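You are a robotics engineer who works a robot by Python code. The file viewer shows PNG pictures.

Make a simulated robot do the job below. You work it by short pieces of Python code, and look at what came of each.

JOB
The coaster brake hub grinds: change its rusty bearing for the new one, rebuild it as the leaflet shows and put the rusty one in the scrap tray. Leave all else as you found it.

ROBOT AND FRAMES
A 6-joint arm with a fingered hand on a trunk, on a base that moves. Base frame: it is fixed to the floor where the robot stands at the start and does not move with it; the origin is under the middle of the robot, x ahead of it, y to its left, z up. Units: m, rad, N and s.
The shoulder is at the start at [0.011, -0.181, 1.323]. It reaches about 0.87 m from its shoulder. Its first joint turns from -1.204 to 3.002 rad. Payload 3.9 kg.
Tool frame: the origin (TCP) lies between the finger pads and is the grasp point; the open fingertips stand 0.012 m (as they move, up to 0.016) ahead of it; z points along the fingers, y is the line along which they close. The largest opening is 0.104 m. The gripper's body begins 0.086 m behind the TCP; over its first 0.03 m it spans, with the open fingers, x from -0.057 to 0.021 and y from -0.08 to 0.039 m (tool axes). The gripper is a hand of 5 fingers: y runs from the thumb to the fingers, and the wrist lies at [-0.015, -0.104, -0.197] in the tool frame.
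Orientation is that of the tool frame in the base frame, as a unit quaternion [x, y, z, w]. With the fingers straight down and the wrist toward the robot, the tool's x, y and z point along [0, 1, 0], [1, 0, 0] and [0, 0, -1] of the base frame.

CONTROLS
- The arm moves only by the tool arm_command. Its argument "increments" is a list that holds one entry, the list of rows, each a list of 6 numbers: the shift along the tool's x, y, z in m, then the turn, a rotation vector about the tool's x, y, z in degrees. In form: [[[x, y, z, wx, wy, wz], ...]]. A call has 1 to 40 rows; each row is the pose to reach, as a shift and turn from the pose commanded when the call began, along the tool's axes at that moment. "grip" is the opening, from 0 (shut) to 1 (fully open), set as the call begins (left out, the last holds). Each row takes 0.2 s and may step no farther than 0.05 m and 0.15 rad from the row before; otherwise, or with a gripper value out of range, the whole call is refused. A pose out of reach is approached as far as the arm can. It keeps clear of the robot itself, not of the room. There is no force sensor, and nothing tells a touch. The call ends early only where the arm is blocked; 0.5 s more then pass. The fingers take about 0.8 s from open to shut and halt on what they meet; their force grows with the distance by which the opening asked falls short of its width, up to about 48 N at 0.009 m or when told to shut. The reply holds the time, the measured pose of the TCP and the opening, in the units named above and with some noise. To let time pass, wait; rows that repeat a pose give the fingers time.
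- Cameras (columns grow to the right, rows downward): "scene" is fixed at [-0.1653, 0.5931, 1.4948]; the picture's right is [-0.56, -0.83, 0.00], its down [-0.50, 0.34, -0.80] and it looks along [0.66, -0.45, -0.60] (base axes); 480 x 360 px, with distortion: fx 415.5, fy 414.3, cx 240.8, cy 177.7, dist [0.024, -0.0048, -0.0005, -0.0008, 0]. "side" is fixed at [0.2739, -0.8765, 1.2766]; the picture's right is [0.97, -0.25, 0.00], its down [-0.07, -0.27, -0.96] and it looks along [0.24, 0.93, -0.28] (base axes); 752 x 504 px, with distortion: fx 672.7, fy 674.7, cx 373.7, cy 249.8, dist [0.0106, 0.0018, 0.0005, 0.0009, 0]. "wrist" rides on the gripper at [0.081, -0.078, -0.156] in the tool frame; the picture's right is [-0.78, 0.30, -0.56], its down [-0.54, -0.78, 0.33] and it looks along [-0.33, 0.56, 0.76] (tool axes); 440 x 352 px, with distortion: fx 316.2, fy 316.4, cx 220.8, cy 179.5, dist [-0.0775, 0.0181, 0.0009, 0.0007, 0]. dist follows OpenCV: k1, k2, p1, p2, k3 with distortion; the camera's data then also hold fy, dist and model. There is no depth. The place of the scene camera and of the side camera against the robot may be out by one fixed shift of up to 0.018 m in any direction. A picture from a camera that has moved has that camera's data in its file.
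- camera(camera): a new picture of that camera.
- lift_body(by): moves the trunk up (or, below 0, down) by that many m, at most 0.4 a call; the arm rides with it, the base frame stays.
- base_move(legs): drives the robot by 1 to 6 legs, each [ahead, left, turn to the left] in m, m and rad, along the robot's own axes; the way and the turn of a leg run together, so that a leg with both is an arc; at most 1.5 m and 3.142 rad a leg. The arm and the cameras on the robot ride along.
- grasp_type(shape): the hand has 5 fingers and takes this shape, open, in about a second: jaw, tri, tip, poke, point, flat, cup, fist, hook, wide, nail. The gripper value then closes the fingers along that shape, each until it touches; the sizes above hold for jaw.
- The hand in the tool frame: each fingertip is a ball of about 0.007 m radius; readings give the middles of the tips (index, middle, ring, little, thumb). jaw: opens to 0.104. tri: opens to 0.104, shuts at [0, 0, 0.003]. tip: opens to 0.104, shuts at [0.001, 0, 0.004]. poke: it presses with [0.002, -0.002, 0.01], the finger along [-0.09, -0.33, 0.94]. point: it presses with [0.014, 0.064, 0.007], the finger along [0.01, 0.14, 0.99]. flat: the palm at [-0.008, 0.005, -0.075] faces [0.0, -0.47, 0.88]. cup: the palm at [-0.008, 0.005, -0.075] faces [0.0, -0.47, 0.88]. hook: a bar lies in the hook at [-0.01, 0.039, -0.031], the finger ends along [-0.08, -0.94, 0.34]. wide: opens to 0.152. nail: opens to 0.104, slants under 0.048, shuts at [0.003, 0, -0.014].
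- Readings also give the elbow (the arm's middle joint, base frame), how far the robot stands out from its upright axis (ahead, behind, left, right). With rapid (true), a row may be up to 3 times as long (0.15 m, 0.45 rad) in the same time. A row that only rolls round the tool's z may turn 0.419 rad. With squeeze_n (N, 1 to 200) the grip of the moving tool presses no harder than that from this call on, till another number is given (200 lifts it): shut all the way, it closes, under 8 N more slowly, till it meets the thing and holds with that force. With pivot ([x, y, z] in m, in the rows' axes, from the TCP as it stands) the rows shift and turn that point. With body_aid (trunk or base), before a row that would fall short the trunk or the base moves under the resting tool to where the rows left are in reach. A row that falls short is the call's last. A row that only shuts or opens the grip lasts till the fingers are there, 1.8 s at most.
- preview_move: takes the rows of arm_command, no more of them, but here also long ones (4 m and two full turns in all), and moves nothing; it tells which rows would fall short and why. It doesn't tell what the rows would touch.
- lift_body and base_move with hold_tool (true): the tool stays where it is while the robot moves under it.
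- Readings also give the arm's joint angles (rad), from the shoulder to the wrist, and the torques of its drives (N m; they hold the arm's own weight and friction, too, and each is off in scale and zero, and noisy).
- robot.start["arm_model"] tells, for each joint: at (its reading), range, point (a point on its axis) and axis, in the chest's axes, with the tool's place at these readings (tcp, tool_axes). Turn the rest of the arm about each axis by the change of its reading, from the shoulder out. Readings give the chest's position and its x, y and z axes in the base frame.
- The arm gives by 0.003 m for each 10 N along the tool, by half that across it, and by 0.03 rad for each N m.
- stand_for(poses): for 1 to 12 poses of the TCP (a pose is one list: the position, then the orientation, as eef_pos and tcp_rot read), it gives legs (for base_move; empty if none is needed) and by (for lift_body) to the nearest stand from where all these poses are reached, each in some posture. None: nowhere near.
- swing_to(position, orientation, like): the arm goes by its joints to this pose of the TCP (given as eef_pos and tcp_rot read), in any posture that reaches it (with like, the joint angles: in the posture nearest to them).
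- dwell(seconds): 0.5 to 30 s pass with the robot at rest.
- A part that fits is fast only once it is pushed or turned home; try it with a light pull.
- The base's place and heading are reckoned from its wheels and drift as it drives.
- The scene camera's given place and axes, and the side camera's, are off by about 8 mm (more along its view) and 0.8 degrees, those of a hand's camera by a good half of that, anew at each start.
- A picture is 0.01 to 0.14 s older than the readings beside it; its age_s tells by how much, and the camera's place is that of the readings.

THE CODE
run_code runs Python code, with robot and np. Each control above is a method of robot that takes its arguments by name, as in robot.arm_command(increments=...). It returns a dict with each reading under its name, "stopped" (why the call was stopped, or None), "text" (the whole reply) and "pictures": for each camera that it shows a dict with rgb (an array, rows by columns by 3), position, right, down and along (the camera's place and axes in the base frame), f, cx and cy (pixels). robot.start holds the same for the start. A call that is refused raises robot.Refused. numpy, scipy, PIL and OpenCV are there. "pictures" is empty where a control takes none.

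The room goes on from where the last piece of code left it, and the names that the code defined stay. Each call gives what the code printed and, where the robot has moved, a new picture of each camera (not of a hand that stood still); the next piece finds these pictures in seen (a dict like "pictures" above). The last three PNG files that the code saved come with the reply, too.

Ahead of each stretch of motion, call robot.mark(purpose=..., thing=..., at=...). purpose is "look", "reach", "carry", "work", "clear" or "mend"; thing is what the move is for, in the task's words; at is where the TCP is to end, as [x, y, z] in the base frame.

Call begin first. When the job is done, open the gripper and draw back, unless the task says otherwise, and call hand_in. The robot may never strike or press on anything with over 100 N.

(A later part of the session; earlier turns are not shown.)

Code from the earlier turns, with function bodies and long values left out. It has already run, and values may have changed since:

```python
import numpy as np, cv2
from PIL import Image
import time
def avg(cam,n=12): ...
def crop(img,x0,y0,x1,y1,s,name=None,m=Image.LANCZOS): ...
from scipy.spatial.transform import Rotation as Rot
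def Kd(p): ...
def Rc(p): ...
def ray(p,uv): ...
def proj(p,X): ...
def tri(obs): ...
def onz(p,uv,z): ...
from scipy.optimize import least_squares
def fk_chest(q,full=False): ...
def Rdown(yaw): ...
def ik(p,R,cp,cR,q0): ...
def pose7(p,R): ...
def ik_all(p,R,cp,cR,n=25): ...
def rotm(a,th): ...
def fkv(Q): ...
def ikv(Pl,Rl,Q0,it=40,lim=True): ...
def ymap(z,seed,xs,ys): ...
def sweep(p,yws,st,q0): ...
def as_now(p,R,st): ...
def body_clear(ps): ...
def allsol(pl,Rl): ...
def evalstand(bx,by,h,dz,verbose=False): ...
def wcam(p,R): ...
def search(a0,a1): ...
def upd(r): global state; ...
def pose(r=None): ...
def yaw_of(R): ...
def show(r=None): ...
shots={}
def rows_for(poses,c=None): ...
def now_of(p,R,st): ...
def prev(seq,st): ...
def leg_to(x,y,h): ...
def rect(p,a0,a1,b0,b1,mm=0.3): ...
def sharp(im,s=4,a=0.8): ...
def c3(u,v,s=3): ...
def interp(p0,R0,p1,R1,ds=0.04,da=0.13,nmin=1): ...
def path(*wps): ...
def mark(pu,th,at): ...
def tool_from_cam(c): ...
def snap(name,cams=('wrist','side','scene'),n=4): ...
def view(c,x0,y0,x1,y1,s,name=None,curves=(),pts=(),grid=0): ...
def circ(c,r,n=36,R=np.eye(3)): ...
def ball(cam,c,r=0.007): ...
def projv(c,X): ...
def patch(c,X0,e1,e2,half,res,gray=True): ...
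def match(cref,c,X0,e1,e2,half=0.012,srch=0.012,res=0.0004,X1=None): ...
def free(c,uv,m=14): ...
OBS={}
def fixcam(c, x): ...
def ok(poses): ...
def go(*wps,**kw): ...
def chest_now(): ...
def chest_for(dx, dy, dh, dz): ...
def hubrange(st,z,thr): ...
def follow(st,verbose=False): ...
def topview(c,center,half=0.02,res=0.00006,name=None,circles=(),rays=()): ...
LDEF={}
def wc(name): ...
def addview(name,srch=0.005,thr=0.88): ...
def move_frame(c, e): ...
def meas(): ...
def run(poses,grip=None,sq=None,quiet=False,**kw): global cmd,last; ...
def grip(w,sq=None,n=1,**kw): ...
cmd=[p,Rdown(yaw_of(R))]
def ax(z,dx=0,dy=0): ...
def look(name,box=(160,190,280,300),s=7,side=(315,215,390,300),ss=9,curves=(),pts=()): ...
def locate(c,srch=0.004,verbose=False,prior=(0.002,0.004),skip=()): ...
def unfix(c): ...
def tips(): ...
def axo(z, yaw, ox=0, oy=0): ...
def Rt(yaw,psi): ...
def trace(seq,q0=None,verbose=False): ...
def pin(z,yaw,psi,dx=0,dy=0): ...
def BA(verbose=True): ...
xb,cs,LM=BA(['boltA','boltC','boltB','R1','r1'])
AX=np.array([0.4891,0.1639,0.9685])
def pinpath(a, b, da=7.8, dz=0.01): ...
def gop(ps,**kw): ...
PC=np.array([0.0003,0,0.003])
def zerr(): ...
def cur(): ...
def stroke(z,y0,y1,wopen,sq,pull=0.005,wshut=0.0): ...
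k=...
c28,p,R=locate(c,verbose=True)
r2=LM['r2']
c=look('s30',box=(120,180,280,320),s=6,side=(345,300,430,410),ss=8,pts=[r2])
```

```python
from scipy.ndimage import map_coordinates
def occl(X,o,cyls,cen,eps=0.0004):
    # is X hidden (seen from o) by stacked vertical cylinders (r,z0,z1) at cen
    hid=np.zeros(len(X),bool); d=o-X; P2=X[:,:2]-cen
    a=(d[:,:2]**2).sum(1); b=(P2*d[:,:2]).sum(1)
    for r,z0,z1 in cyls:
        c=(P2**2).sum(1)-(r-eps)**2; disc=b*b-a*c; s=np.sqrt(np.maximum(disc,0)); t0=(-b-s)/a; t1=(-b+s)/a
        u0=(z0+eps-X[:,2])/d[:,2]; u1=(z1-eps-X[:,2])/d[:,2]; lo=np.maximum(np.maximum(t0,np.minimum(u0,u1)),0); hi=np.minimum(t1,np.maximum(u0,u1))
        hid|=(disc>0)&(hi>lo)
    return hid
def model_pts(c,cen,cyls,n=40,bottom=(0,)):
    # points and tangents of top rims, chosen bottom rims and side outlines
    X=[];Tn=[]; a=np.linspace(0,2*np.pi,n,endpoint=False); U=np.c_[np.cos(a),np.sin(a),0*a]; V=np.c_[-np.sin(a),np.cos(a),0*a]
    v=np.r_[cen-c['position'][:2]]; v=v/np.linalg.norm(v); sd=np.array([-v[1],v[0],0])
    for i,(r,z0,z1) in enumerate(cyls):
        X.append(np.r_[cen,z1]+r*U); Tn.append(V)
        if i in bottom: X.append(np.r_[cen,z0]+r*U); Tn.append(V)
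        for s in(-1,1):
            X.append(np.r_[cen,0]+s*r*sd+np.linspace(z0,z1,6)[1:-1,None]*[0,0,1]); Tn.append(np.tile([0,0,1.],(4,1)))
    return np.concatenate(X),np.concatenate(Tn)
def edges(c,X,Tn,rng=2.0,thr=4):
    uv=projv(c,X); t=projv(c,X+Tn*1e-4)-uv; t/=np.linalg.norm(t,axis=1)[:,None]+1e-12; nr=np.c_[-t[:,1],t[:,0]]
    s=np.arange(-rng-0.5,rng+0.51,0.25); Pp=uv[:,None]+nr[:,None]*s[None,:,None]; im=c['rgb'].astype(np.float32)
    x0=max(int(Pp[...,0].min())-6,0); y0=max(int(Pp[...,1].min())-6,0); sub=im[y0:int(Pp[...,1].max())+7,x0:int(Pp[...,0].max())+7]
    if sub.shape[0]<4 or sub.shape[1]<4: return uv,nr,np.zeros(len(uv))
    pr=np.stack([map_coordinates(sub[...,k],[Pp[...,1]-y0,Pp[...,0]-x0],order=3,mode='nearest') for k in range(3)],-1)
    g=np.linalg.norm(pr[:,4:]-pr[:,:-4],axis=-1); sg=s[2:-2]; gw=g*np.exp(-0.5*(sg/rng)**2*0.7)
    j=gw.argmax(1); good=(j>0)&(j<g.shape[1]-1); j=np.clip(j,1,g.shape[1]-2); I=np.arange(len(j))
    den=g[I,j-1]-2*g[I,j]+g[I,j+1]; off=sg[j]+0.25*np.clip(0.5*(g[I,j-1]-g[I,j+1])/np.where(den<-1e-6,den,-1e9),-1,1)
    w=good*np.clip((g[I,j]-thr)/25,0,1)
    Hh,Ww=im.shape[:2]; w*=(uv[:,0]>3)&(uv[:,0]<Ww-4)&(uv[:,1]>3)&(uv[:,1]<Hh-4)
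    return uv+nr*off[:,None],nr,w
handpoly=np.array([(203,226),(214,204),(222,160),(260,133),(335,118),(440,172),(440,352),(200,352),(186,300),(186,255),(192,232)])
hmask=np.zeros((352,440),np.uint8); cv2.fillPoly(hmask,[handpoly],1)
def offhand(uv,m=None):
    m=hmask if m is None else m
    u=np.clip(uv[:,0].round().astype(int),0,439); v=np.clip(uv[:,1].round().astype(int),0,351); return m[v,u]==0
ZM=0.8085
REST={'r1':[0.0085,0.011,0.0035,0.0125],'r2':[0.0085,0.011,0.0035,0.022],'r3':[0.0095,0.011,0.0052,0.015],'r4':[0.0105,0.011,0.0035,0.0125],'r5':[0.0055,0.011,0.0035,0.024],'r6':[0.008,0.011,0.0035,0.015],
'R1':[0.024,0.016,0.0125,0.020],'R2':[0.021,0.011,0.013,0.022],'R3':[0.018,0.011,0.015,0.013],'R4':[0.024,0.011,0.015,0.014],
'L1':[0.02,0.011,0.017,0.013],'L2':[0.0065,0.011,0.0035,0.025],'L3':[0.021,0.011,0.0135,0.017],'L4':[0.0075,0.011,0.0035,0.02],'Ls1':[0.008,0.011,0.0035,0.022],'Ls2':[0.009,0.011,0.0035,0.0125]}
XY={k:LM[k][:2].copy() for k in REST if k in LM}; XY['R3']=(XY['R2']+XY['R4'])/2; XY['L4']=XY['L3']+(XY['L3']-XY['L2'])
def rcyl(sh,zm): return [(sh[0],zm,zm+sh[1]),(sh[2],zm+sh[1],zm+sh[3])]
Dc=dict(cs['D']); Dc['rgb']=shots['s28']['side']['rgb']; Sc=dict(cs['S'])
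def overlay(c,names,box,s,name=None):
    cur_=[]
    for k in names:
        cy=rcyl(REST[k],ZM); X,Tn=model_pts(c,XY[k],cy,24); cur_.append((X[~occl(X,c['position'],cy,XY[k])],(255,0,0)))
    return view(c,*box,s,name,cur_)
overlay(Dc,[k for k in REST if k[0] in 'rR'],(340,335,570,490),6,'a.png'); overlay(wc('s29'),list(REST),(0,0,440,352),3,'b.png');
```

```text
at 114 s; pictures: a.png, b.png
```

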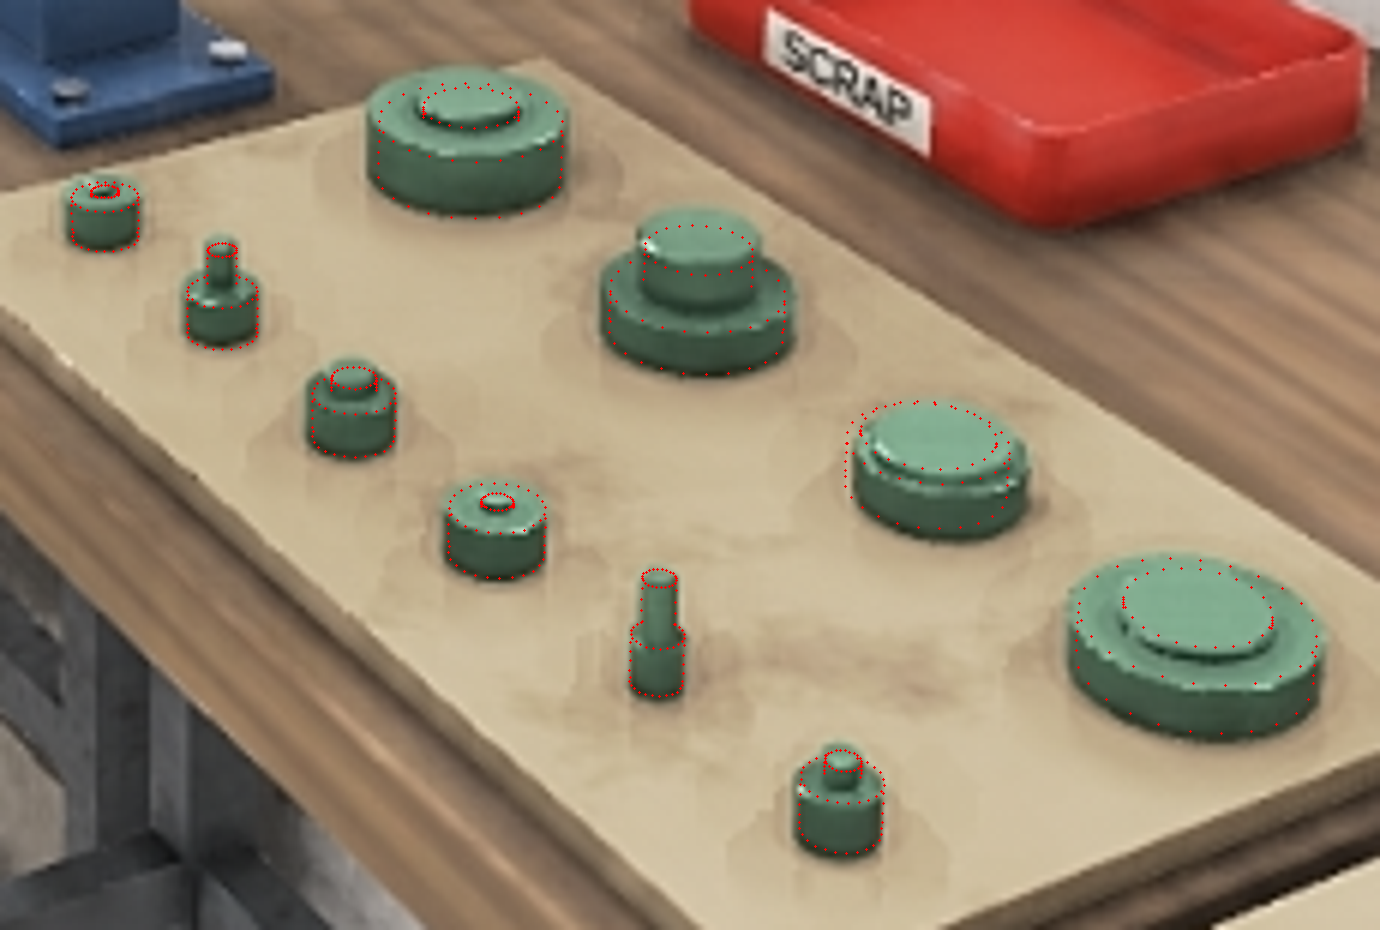

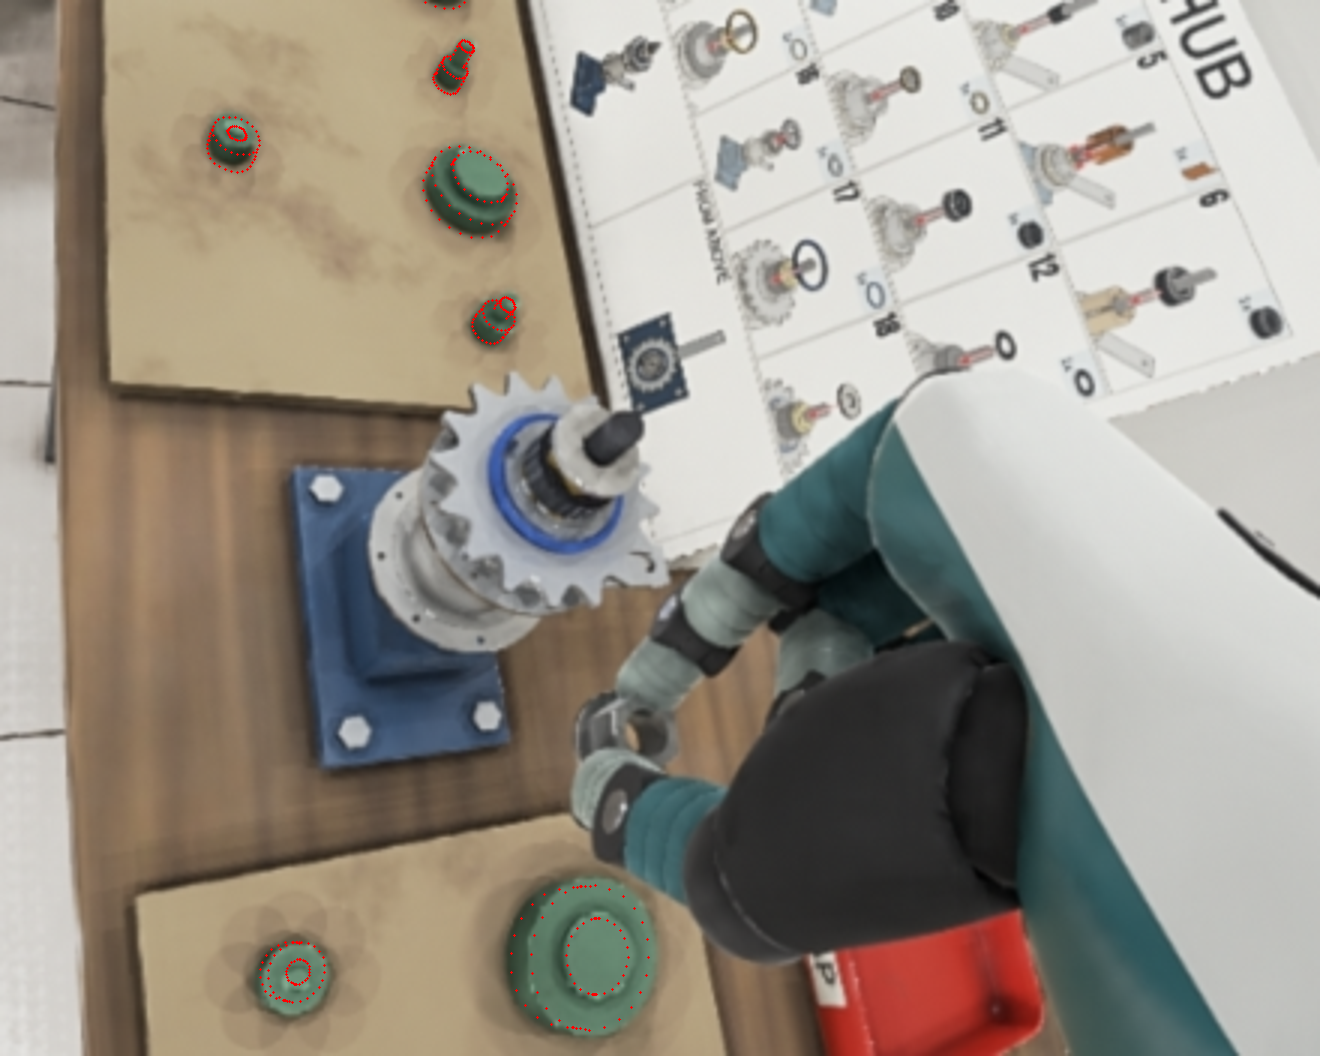

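```python
def mvc(c,p,e):
    c2=dict(c); Rr=Rot.from_rotvec(e[3:]).as_matrix(); c2['position']=p+Rr@(c['position']-p)+e[:3]; c2['right'],c2['down'],c2['along']=Rc(c)@Rr.T; return c2
def lmobs(c,srch=0.004):
    X=[];U=[]
    for k,(rv,e1,e2,hf) in LDEF.items():
        if k not in LM: continue
        uv0=projv(c,LM[k])
        if not free(c,uv0) or (LM[k]-c['position'])@c['along']<0.05: continue
        o,v=ray(cs[rv],OBS[k][rv]); nn=np.cross(e1,e2); X0=o+v*((LM[k]-o)@nn)/(v@nn)
        uv,sc=match(cs[rv],c,X0,e1,e2,hf,srch,0.0004 if hf>0.01 else 0.0002)
        if sc>0.88: X.append(LM[k]);U.append(uv)
    return np.array(X).reshape(-1,3),np.array(U).reshape(-1,2)
def wmean(name):
    c=wc(name); p,R=tool_from_cam(shots[name]['wrist']); pe,Re=pose(shots[name]['state']); e=np.r_[(pe-p)/2,Rot.from_matrix(Re@R.T).as_rotvec()/2]
    return mvc(c,p,e),p+e[:3]
def jointfit(V,names,iters=4,shape=True):
    # V: name -> dict(c,p,sp,sr,X,U,rests)
    global ZM
    vn=list(V); nv=len(vn); x=np.r_[np.zeros(6*nv),ZM,np.concatenate([np.r_[XY[k],REST[k]] for k in names])]; x00=x.copy()
    for it in range(iters):
        items=[]
        for i,v in enumerate(vn):
            c=mvc(V[v]['c'],V[v]['p'],x[6*i:6*i+6])
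            for j,k in enumerate(names):
                if k not in V[v]['rests']: continue
                q=x[6*nv+1+6*j:][:6]; cy=rcyl(q[2:],x[6*nv])
                if (np.r_[q[:2],ZM]-c['position'])@c['along']<0.05: continue
                X,Tn=model_pts(c,q[:2],cy); uv=projv(c,X)
                if uv[:,0].max()<5 or uv[:,1].max()<5 or uv[:,0].min()>c['rgb'].shape[1]-5 or uv[:,1].min()>c['rgb'].shape[0]-5: continue
                u,nr,w=edges(c,X,Tn,(2.5 if it<2 else 1.5)); w*=~occl(X,c['position'],cy,q[:2])
                if c['rgb'].shape[1]==440: w*=offhand(uv)
                if w.sum()>3: items.append((i,j,u,nr,w*min(1,np.ptp(uv[:,0])/25)**.5))
        def res(x,sel=None):
            r=[]; cc={}
            for n,(i,j,u,nr,w) in enumerate(items):
                if sel and not sel(i,j): r.append(None); continue
                if i not in cc: cc[i]=mvc(V[vn[i]]['c'],V[vn[i]]['p'],x[6*i:6*i+6])
                q=x[6*nv+1+6*j:][:6]; X,_=model_pts(cc[i],q[:2],rcyl(q[2:],x[6*nv])); r.append(((projv(cc[i],X)-u)*nr).sum(1)*w/0.6)
            for i,v in enumerate(vn):
                if sel and not sel(i,-1): r.append(None); continue
                e=x[6*i:6*i+6]; c=mvc(V[v]['c'],V[v]['p'],e); r.append(np.r_[e[:3]/V[v]['sp'],e[3:]/V[v]['sr'],((projv(c,V[v]['X'])-V[v]['U'])/V[v].get('su',0.25)).ravel()])
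            r.append((x-x00)[6*nv:]/np.r_[0.003,np.tile([0.005,0.005]+[0.002 if shape else 1e-5]*4,len(names))])
            return r
        for inner in range(2):
            r0=res(x); rr=np.concatenate(r0); J=np.zeros((len(rr),len(x)))
            for m in range(len(x)):
                y=x.copy(); y[m]+=1e-6
                sel=(lambda i,j:i==m//6) if m<6*nv else None if m==6*nv else (lambda i,j:j==(m-6*nv-1)//6)
                J[:,m]=(np.concatenate([a if a is not None else b for a,b in zip(res(y,sel),r0)])-rr)/1e-6
            w=1/(1+(rr/1.0)**2); w[-(len(x)-6*nv):]=1; w=np.maximum(w,0.02); Hh=J.T@(J*w[:,None]); x-=np.linalg.solve(Hh,J.T@(w*rr))
    sd=np.sqrt(np.diag(np.linalg.inv(Hh))); ZM=x[6*nv]; print('ZM',ZM,sd[6*nv])
    for j,k in enumerate(names):
        q=x[6*nv+1+6*j:][:6]; XY[k]=q[:2].copy(); REST[k]=list(q[2:]); print(k,q[:2],(sd[6*nv+1+6*j:][:2]*1e3).round(1),'D %.1f h %.1f d %.1f H %.1f'%(2e3*q[2],1e3*q[3],2e3*q[4],1e3*q[5]))
    out={}
    for i,v in enumerate(vn): out[v]=mvc(V[v]['c'],V[v]['p'],x[6*i:6*i+6]); print(v,(x[6*i:6*i+3]*1e3).round(1),np.degrees(x[6*i+3:6*i+6]).round(2),end=' | ')
    return out
V={}
for v,c in(('D',Dc),('S',Sc)):
    ks=[k for k in('boltA','boltB','armhole','leafBR','matcornerL','matcornerR') if v in OBS[k]]
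    V[v]=dict(c=c,p=c['position'],sp=0.01,sr=0.01,X=np.array([LM[k] for k in ks]),U=np.array([OBS[k][v] for k in ks]),su=0.7,rests=[k for k in REST if not(v=='D' and k in('L4','L3')) and not(v=='S' and k=='R1')])
for v in('s29','s30','s6','s7','s9','s10','s21','s19','s22','s17'):
    c,p=wmean(v); X,U=lmobs(c); V[v]=dict(c=c,p=p,sp=0.0005,sr=0.0015,X=X,U=U,rests=list(REST))
V['s6']['rests']=V['s7']['rests']=['L4','r3','r4','r5','r6']; V['s10']['rests']=V['s9']['rests']=['L4','L3','L2','Ls2']
for v in('s19','s21','s22','s17'): V[v]['rests']=['L1','L2','L3','Ls1','Ls2']
t=time.time(); CV=jointfit(V,list(REST)); print(time.time()-t)
Dc=CV['D']; Sc=CV['S']
a=overlay(Dc,[k for k in REST if k[0] in 'rR'],(340,335,570,490),4); b=overlay(CV['s30'],list(REST),(80,85,310,352),4,'b.png'); Image.fromarray(a).save('a.png')
```

```text
ZM 0.8092602788293498 0.0002729171966112255
r1 [0.4676 0.0356] [0.2 0.2] D 19.6 h 11.8 d 6.6 H 11.9
r2 [ 0.483  -0.0211] [0.2 0.2] D 18.5 h 11.5 d 8.0 H 22.7
r3 [ 0.4985 -0.0783] [0.3 0.5] D 20.9 h 11.9 d 11.6 H 16.7
r4 [ 0.5138 -0.1353] [0.3 0.5] D 22.0 h 11.9 d 1.6 H 12.7
r5 [ 0.5298 -0.1911] [0.4 0.6] D 11.3 h 12.1 d 7.0 H 25.1
r6 [ 0.5453 -0.2477] [0.4 0.6] D 16.9 h 11.3 d 7.8 H 17.4
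R1 [0.5681 0.0458] [0.3 0.2] D 52.6 h 17.8 d 28.4 H 21.2
R2 [ 0.5944 -0.0501] [0.4 0.4] D 47.5 h 11.3 d 29.5 H 25.1
R3 [ 0.6175 -0.1369] [0.4 0.5] D 37.3 h 13.7 d 33.1 H 15.1
R4 [ 0.6393 -0.2138] [0.5 0.6] D 51.7 h 11.8 d 31.2 H 14.4
L1 [0.4537 0.5001] [0.1 0.4] D 39.9 h 11.2 d 33.9 H 15.0
L2 [0.4721 0.4332] [0.1 0.3] D 13.2 h 10.9 d 7.3 H 25.1
L3 [0.4904 0.3657] [0.1 0.2] D 40.5 h 11.6 d 26.9 H 18.7
L4 [0.5091 0.2987] [0.1 0.2] D 17.1 h 11.2 d 7.3 H 24.0
Ls1 [0.3528 0.4724] [0.2 0.4] D 14.8 h 11.1 d 8.1 H 23.4
Ls2 [0.3897 0.338 ] [0.1 0.3] D 16.6 h 11.5 d 7.5 H 14.2
D [ 0.3  2.5 -2.9] [-0.02 -0.31  0.07] | S [ 0.5  5.7 -5.7] [-0.39 -0.13 -0.2 ] | s29 [0.7 0.2 0.1] [-0.01  0.01 -0.02] | s30 [ 0.3  0.6 -0.1] [ 0.01 -0.04  0.  ] | s6 [-0.2 -0.2  0.1] [-0.01 -0.   -0.01] | s7 [-0.2  0.9 -0.7] [-0.02 -0.    0.03] | s9 [ 0.3  0.2 -0.1] [ 0.07  0.03 -0.03] | s10 [-0.6 -0.2  0.5] [-0.   -0.03  0.04] | s21 [ 0.2 -0.1 -0. ] [-0.09 -0.02  0.04] | s19 [ 0.3 -0.4 -0.1] [-0.02  0.05 -0.07] | s22 [ 0.4 -0.8 -0.2] [-0.06 -0.01 -0.06] | s17 [ 0.3 -0.1 -0.3] [-0.02  0.   -0.03] | 2.0900800228118896
at 114 s; pictures: b.png, a.png
```

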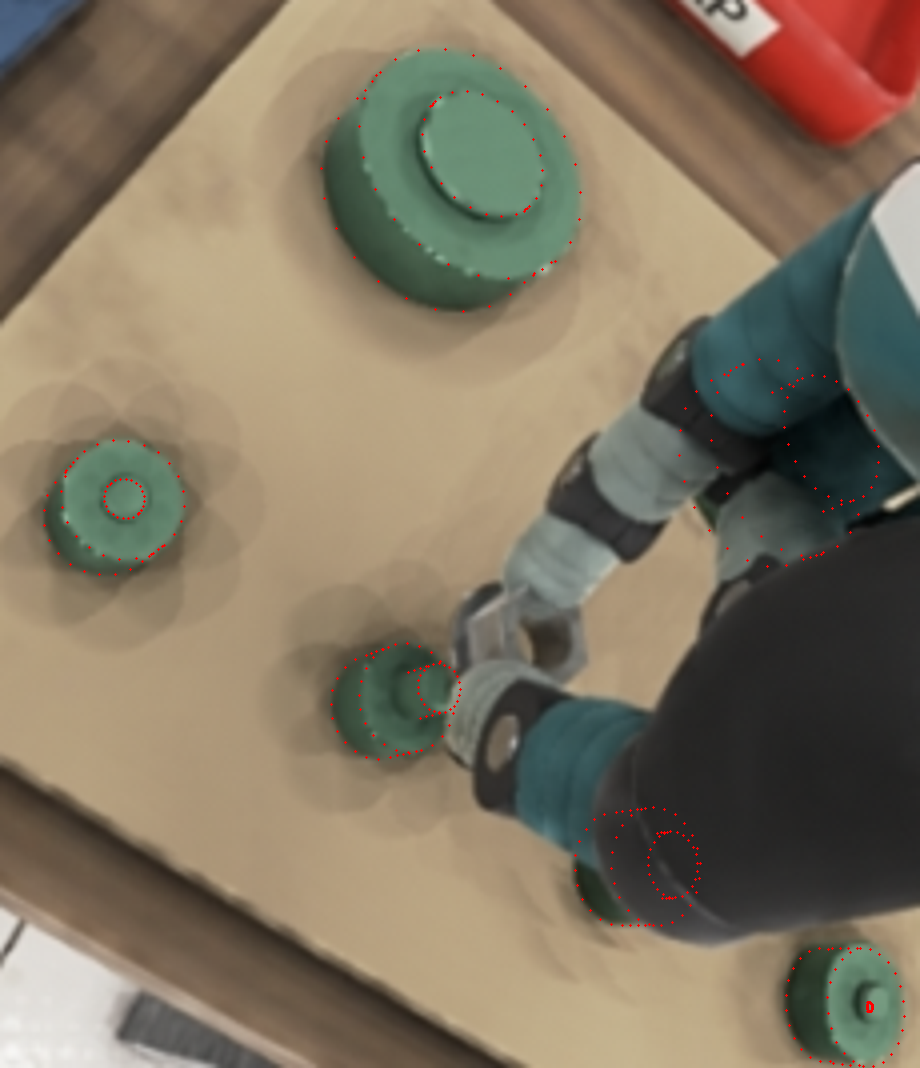

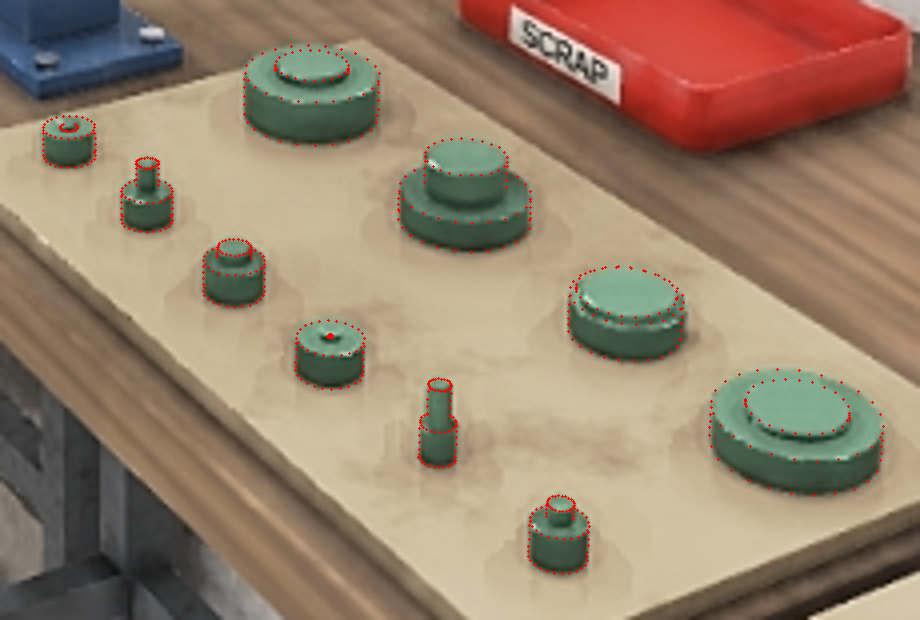

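```python
REST['r1'][2:]=[0.0036,0.0135]; REST['r4'][2:]=[0.0036,0.0138]
busy=set()   # rests that hold a part
def locate2(name,verbose=True,extra=None,rests=None,hm=None):
    c0,p=wmean(name); X,U=lmobs(c0); e=np.zeros(6)
    for it in range(3):
        c=mvc(c0,p,e); items=[]
        for k in (REST if rests is None else rests):
            if k in busy or (np.r_[XY[k],ZM]-c['position'])@c['along']<0.05: continue
            cy=rcyl(REST[k],ZM); Xm,Tn=model_pts(c,XY[k],cy); uv=projv(c,Xm)
            if uv[:,0].max()<5 or uv[:,1].max()<5 or uv[:,0].min()>435 or uv[:,1].min()>347: continue
            u,nr,w=edges(c,Xm,Tn,2.5 if it==0 else 1.5); w*=~occl(Xm,c['position'],cy,XY[k]); w*=offhand(uv,hm)
            if w.sum()>3: items.append((Xm,u,nr,w*min(1,np.ptp(uv[:,0])/25)**.5))
        def f(e):
            c=mvc(c0,p,e); return np.concatenate([e[:3]/0.0005,e[3:]/0.0015,((projv(c,X)-U)/0.25).ravel()]+[((projv(c,Xm)-u)*nr).sum(1)*w/0.8 for Xm,u,nr,w in items])
        s=least_squares(f,e,loss='cauchy',x_scale=0.001); e=s.x
    c=mvc(c0,p,e); pt,Rt_=tool_from_cam(unfix(c)); sd=np.sqrt(np.diag(np.linalg.inv(s.jac.T@s.jac)))
    if verbose: print(name,'true',pt,'yaw %.2f'%yaw_of(Rt_),'-cmd',((pt-shots[name]['cmd'][0])*1e3).round(1),'sd',(sd[:3]*1e3).round(2),len(X),len(items))
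    return c,pt,Rt_
def side_cam(name): cd=dict(Dc); cd['rgb']=shots[name]['side']['rgb']; return cd
def look(name,box=(160,190,280,300),s=6,side=True,curves=(),pts=(),sw=(70,80),ss=8,**kw):
    d=snap(name,('wrist','side') if side else ('wrist',)); c,pt,Rt_=locate2(name,**kw)
    if callable(curves): curves=curves(pt,Rt_)
    a=view(c,*box,s,None,curves,pts,10)
    if side:
        cd=side_cam(name); u=projv(cd,pt-[0,0,0.012]).round().astype(int); x0=u[0]-sw[0]//2; y0=min(u[1]-sw[1]//2,504-sw[1])
        b=view(cd,x0,y0,x0+sw[0],y0+sw[1],ss,None,curves,pts,10); h=max(a.shape[0],b.shape[0])
        a=np.concatenate([np.pad(x,((0,h-x.shape[0]),(0,4),(0,0))) for x in(a,b)],1)
    Image.fromarray(a).save(name+'.png'); return c,pt,Rt_
c30,pt,R_=locate2('s30')
# nut in the hand: hex top centre from the wrist ray, at the tool height fixed by the side picture
cd=side_cam('s30')
for dz in(0.011,0.012,0.013): print(dz,projv(cd,pt-[0,0,dz]+0.0098*np.array([-0.24,-0.97,0])), R_.T@(onz(c30,(217,244.6),pt[2]-dz+0.0115)-pt))
off=pt-cmd[0]
tgt=np.r_[XY['r2'],0.8333]-off*[1,1,1]-Rdown(20)@np.array([0.0004,0,0])
go((tgt+[0,0,0.013],20,0.012),(tgt,20,0.005))
c,pt,R_=look('s31')
```

```text
s30 true [ 0.4844 -0.0187  0.8665] yaw 20.47 -cmd [1.7 1.5 0.5] sd [0.15 0.11 0.27] 1 3
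0.011 [377.0354 362.4939] [-0.0002 -0.0008 -0.0005]
0.012 [377.0328 363.1373] [-0.0007 -0.0003  0.0005]
0.013 [377.0302 363.7804] [-0.0012  0.0002  0.0015]
t115.9 [ 0.4822 -0.0222  0.8328] yaw 20.3 err [ 0.8  0.7 -0. ] [ 0.01 -0.05  0.29] w10.4 I [ 1.9 10.6  3.8] T [  0.8 -12.4   3.4] 
s31 true [ 0.4829 -0.0211  0.8334] yaw 20.38 -cmd [1.5 1.8 0.6] sd [0.18 0.08 0.28] 1 3
at 116 s; pictures: scene, wrist, side, s31.png
```

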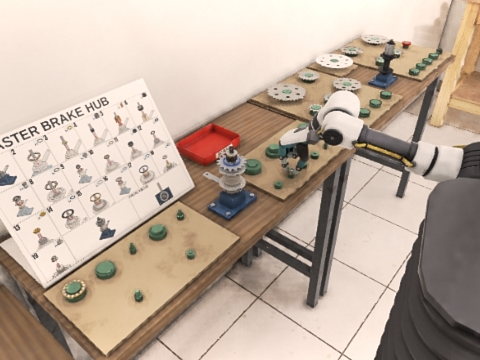

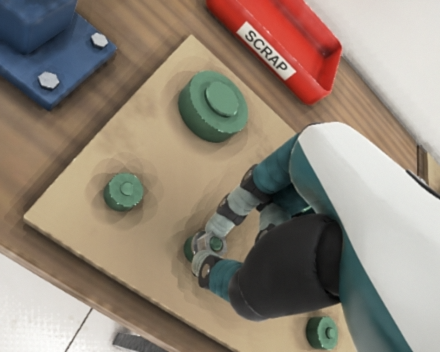

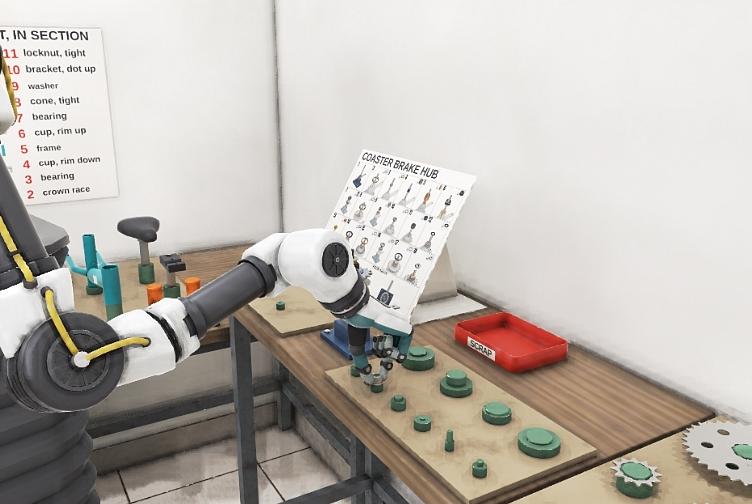

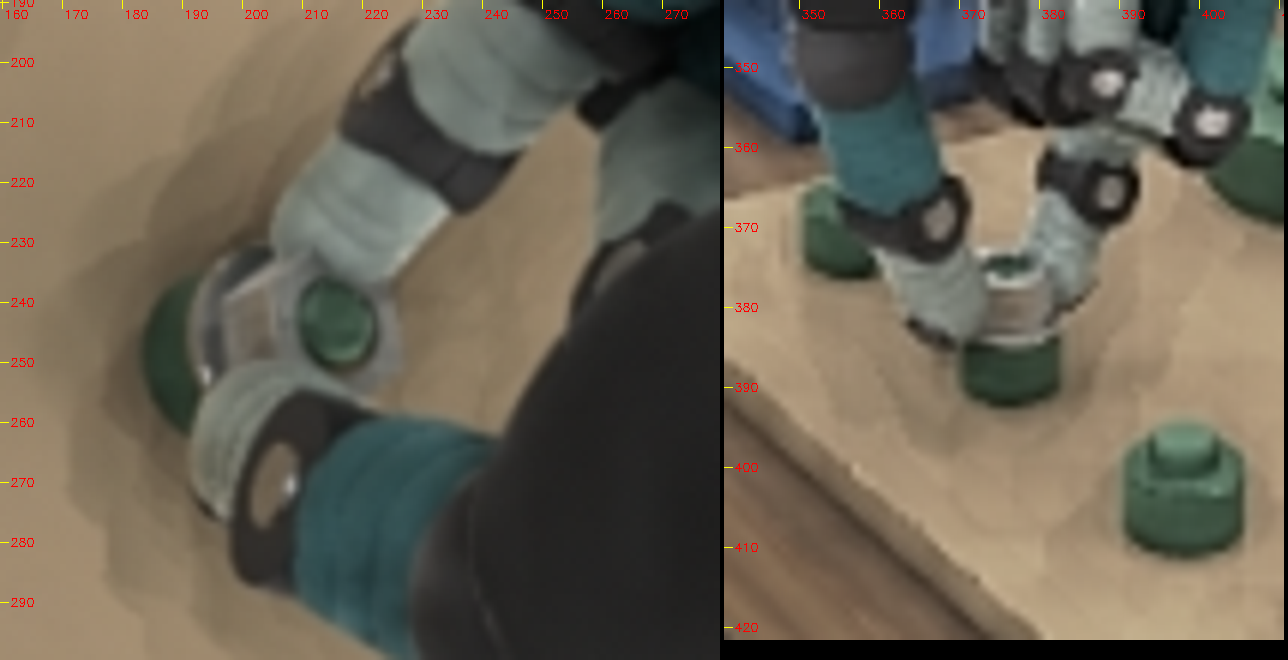

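```python
PLACE={}
def release(name,rest,w,up=0.03):
    PLACE[name]=dict(rest=rest,cmd=[cmd[0].copy(),cmd[1].copy()],yaw=yaw_of(cmd[1])); busy.add(rest)
    mark('clear',name,cmd[0]+[0,0,up]); grip(w)
def to_hub(yaw,z=0.99,up=0.03,**kw):
    p=cmd[0]; y=yaw_of(cmd[1]); v=p[:2]-AX[:2]; v/=np.linalg.norm(v)
    return go((p+[0,0,up],y,0.015),(np.r_[AX[:2]+v*0.075,z-0.005],yaw,0.045,0.145),(ax(z),yaw,0.04),**kw)
release('axle nut','r2',0.026)
mark('reach','washer',ax(0.956))
to_hub(20,0.985,grip=0.036)
c,pt,R_=look('s32',box=(150,195,270,300))
def stack_overlay(c,cyls,box,s,cen=None,bottom=(0,)):
    cen=AX[:2] if cen is None else cen
    X,Tn=model_pts(c,cen,cyls,30,bottom); return view(c,*box,s,None,[(X[~occl(X,c['position'],cyls,cen)],(255,0,0))],grid=10)
def hcat(ims,name):
    h=max(x.shape[0] for x in ims); Image.fromarray(np.concatenate([np.pad(x,((0,h-x.shape[0]),(0,4),(0,0))) for x in ims],1)).save(name)
cy=[(0.0195,0.9285,0.9312),(0.0125,0.932,0.9445),(0.012,0.952,0.9545),(0.00475,0.9545,0.968),(0.0035,0.968,0.9695)]
hcat([stack_overlay(c,cy,(140,210,225,295),7,bottom=(0,2)),stack_overlay(CV['s29'],cy,(155,120,225,195),7,bottom=(0,2)),stack_overlay(side_cam('s30'),cy,(330,240,372,285),11,bottom=(0,2))],'a.png')
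```

```text
t117.4 [ 0.482  -0.0222  0.8331] yaw 20.3 err [0.7 0.7 0.3] [-0.01 -0.06  0.3 ] w26.2 I [ 0.9 21.9  4.1] T [ -0.3 -21.1   2.9] 
t120.2 [0.4876 0.1639 0.9834] yaw 20.4 err [-1.5  0.  -1.6] [-0.03  0.06  0.37] w34.5 I [ 0.2 24.7  4.1] T [  0.  -25.9   2.8] 
s32 true [0.4879 0.1652 0.9849] yaw 20.40 -cmd [-1.2  1.3 -0.1] sd [0.27 0.23 0.27] 21 2
at 120 s; pictures: scene, wrist, side, s32.png, a.png
```

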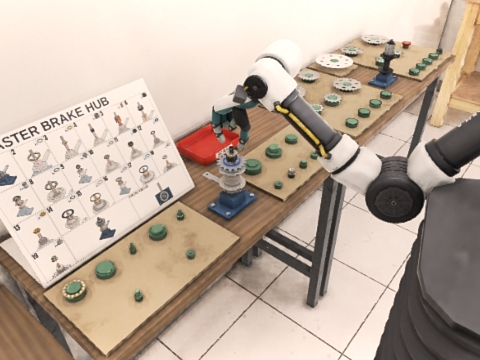

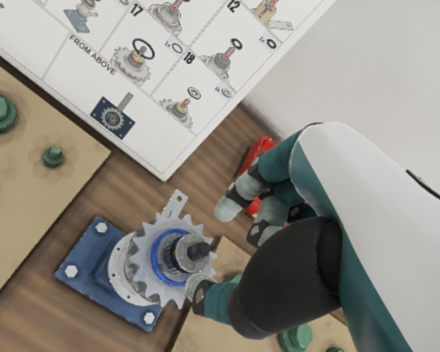

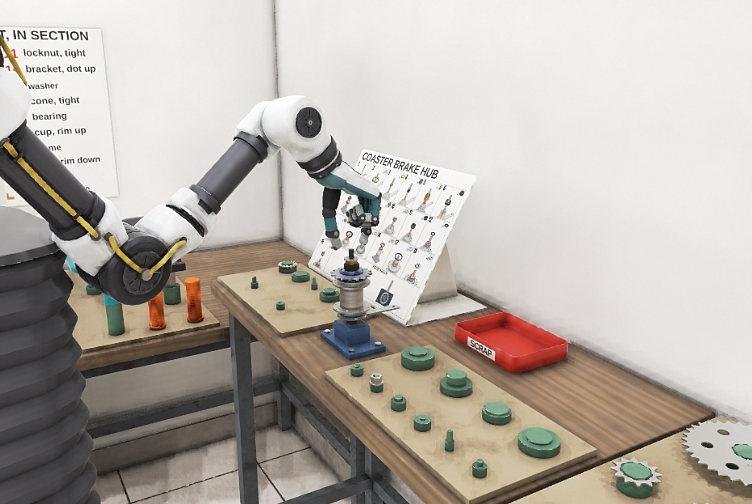

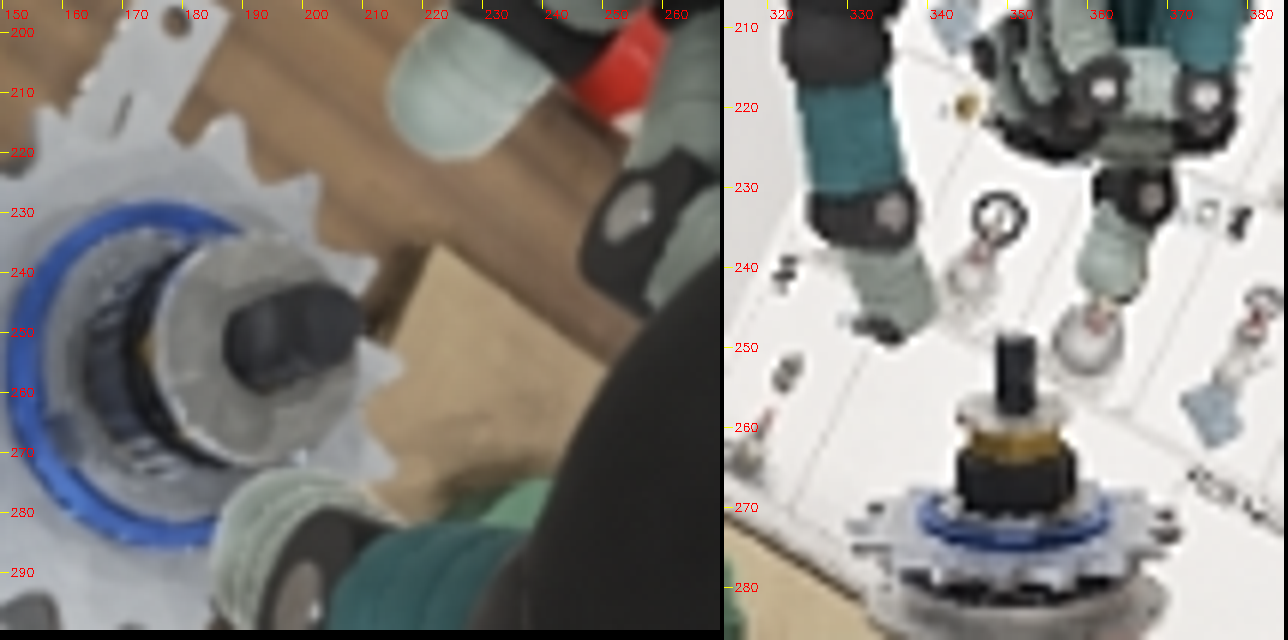

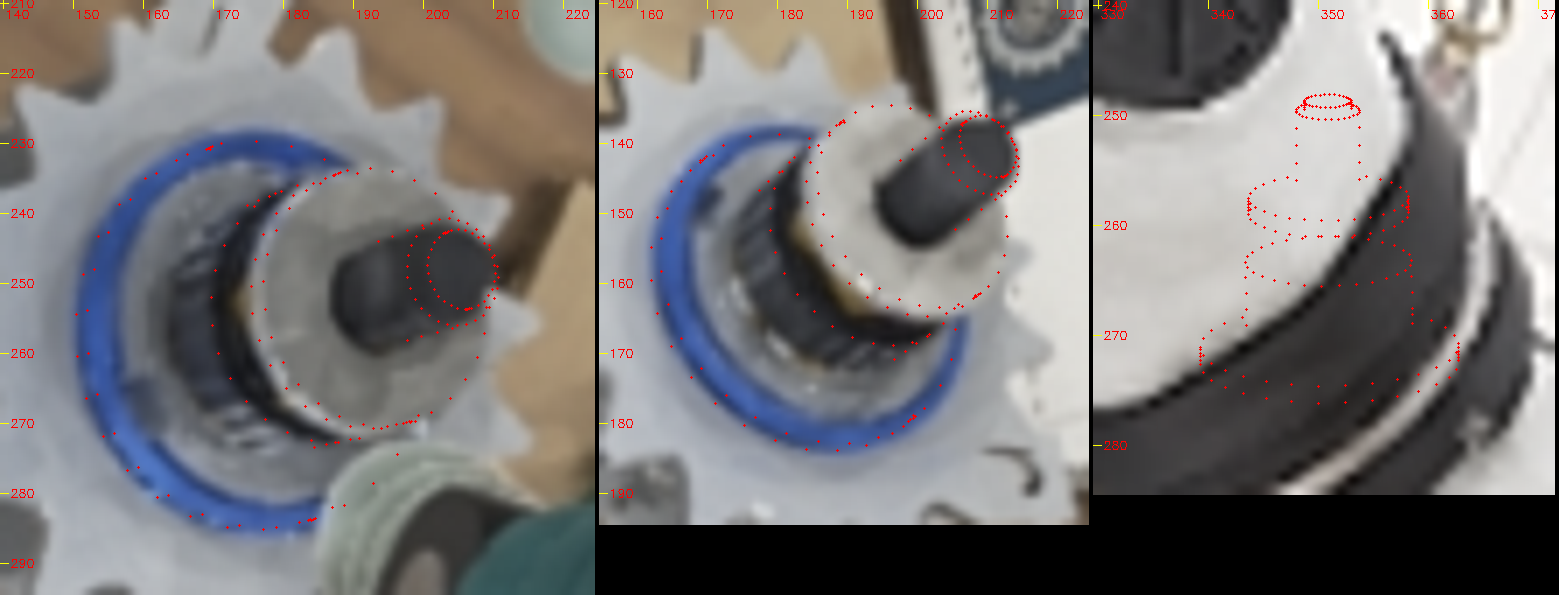

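```python
off=pt-cmd[0]
def tcp_for(xy,zp,yaw,off=np.zeros(3)): return np.r_[xy[:2],zp]-Rdown(yaw)@PC-off
go((tcp_for(AX,0.9531,20,off),20,0.012),grip=0.034)
grip(0,6)
c,pt,R_=look('s33',box=(160,195,270,300))
mark('carry','washer',np.r_[XY['r4'],0.826])
go((cmd[0]+[0,0,0.008],20,0.004))
c,pt,R_=look('s34',box=(160,195,270,300))
```

```text
t121.9 [0.4907 0.1632 0.9566] yaw 20.4 err [0.2 0.9 0.3] [ 0.03 -0.    0.41] w33.5 I [-0.1 23.7  3.2] T [ -0.3 -24.4   3.1] 
t123.2 [0.491  0.1629 0.9565] yaw 20.4 err [0.6 0.6 0.3] [ 0.02 -0.06  0.4 ] w17.5 I [-0.1 15.   3.7] T [  0.3 -18.4   3.1] 
s33 true [0.4899 0.1626 0.9564] yaw 20.42 -cmd [-0.5  0.3  0.1] sd [0.24 0.19 0.28] 17 2
t124.2 [0.49   0.1602 0.9635] yaw 20.3 err [-0.4 -2.1 -0.7] [-0.01  0.06  0.34] w18.2 I [ 0.3 11.4  3.4] T [  0.3 -18.4   3.1] 
s34 true [0.4897 0.1627 0.9628] yaw 20.43 -cmd [-0.7  0.4 -1.4] sd [0.24 0.2  0.25] 17 2
at 124 s; pictures: scene, wrist, side, s33.png, s34.png
```

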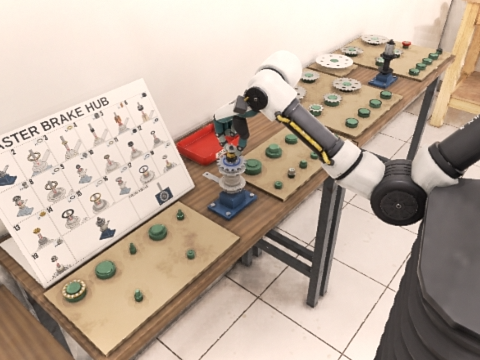

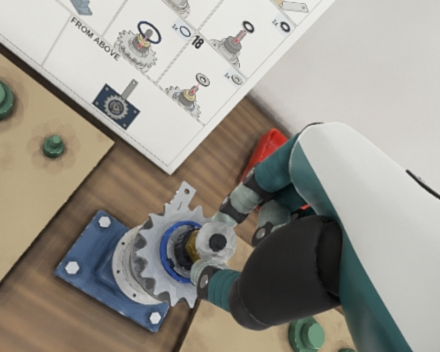

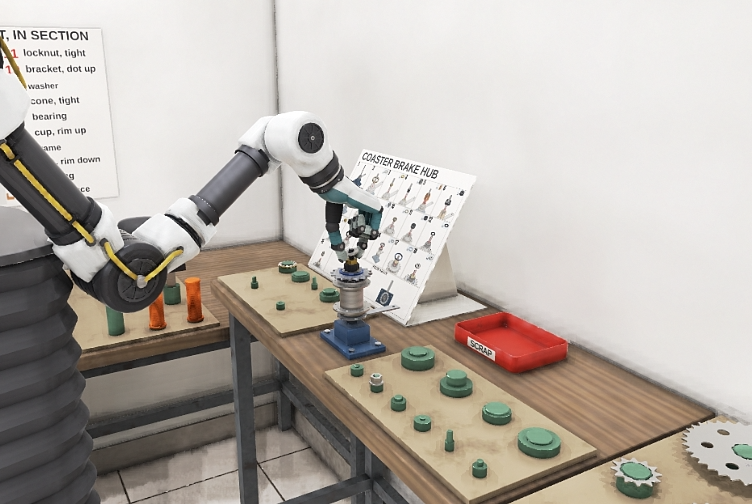

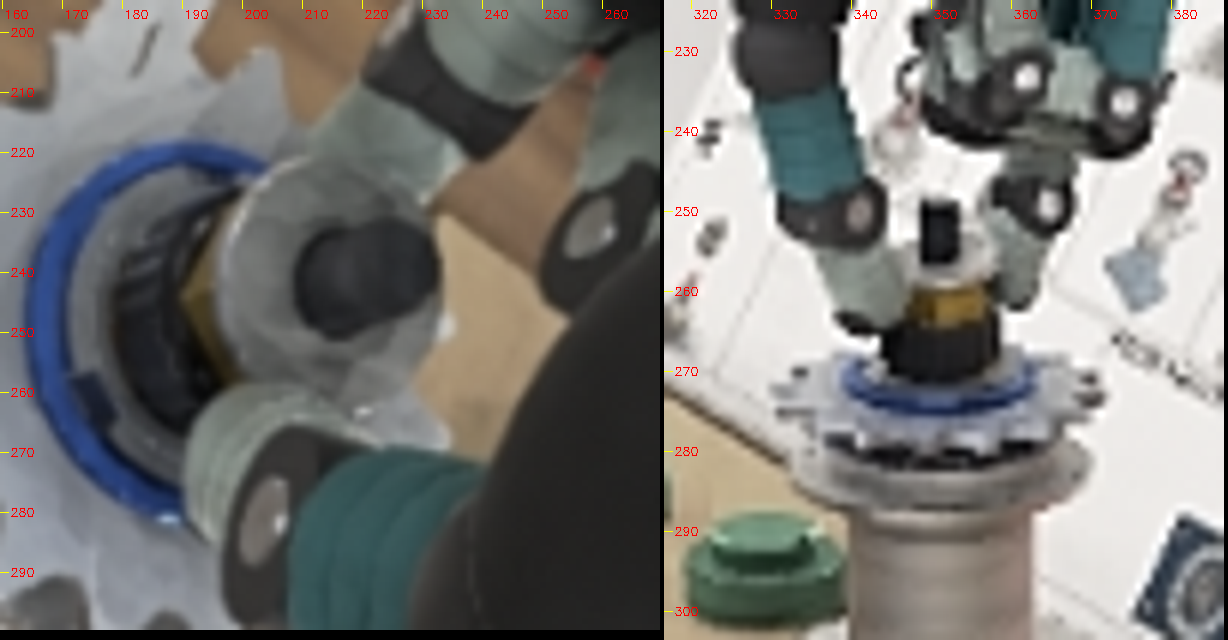

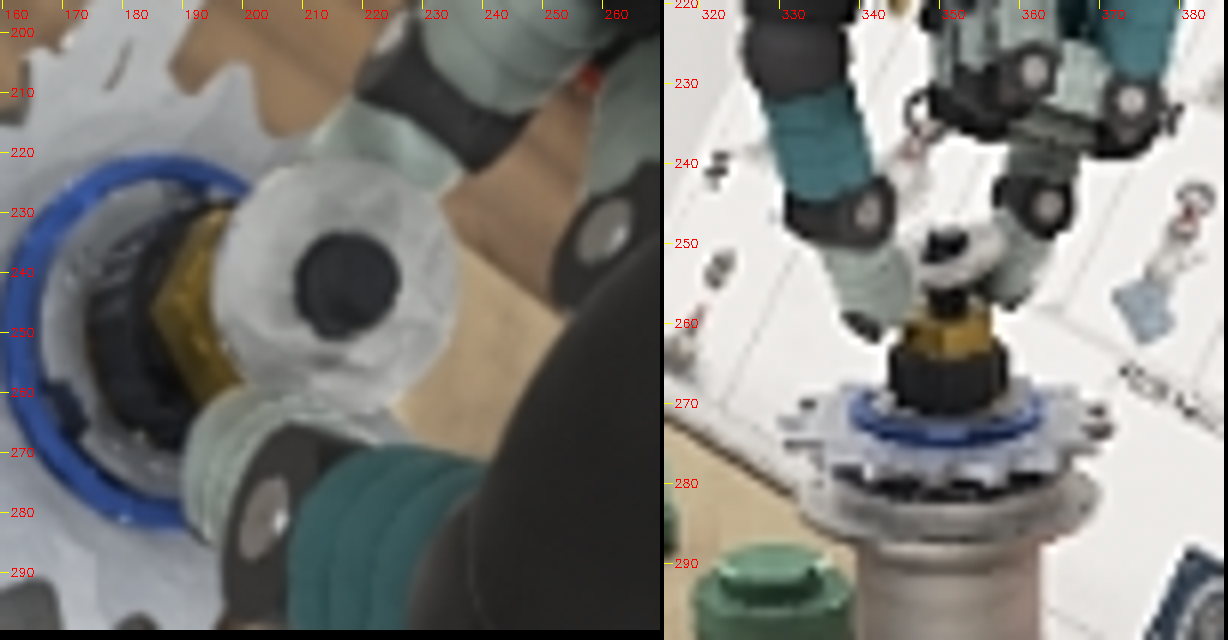

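```python
mark('mend','washer',cmd[0]-[0,0,0.007])
go((cmd[0]-[0,0,0.007],20,0.004))
grip(0.036)
go((ax(0.985),20,0.015))
r=upd(robot.grasp_type(shape='nail')); print(r['fingertips'],r['gripper_width'])
grip(0.034); tips()
c,pt,R_=look('s35',box=(160,185,280,310),s=6,sw=(70,70),ss=11)
```

```text
t124.9 [0.4915 0.1625 0.9626] yaw 20.3 err [1.  0.2 5.4] [ 0.06 -0.36  0.34] w16.1 I [0.6 9.7 2.9] T [  0.  -16.7   3. ] 
t126.5 [0.49   0.1628 0.9567] yaw 20.4 err [-0.5  0.5 -0.6] [ 0.09 -0.02  0.38] w37.8 I [-0.7 24.9  3.8] T [  0.2 -25.5   3.7] 
t127.3 [0.4902 0.1645 0.9856] yaw 20.4 err [1.1 0.6 0.6] [-0.02 -0.06  0.43] w37.7 I [-0.7 24.9  3.8] T [  0.2 -25.5   3.7] 
[[0.0006, 0.0584, 0.0017], [-0.0088, -0.0044, -0.0465], [-0.0251, -0.007, -0.0555], [-0.0365, -0.0079, -0.0619], [-0.0002, -0.0586, 0.0022]] 0.0927
t130.4 [0.4904 0.1643 0.9854] yaw 20.4 err [1.3 0.4 0.4] [-0.01 -0.03  0.44] w34.2 I [  1.8  24.3 -13.2] T [  1.  -25.6 -14.7] 
tips [[1.8, 24.3, -13.2], [-8.8, -4.4, -46.5], [1.0, -25.6, -14.7]] tau [18.05, -0.62, -0.15, 5.2, -0.66, 0.94, 0.03]
s35 true [0.4887 0.1644 0.9852] yaw 20.41 -cmd [-0.4  0.5  0.2] sd [0.26 0.22 0.24] 21 2
at 130 s; pictures: scene, wrist, side, s35.png
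```

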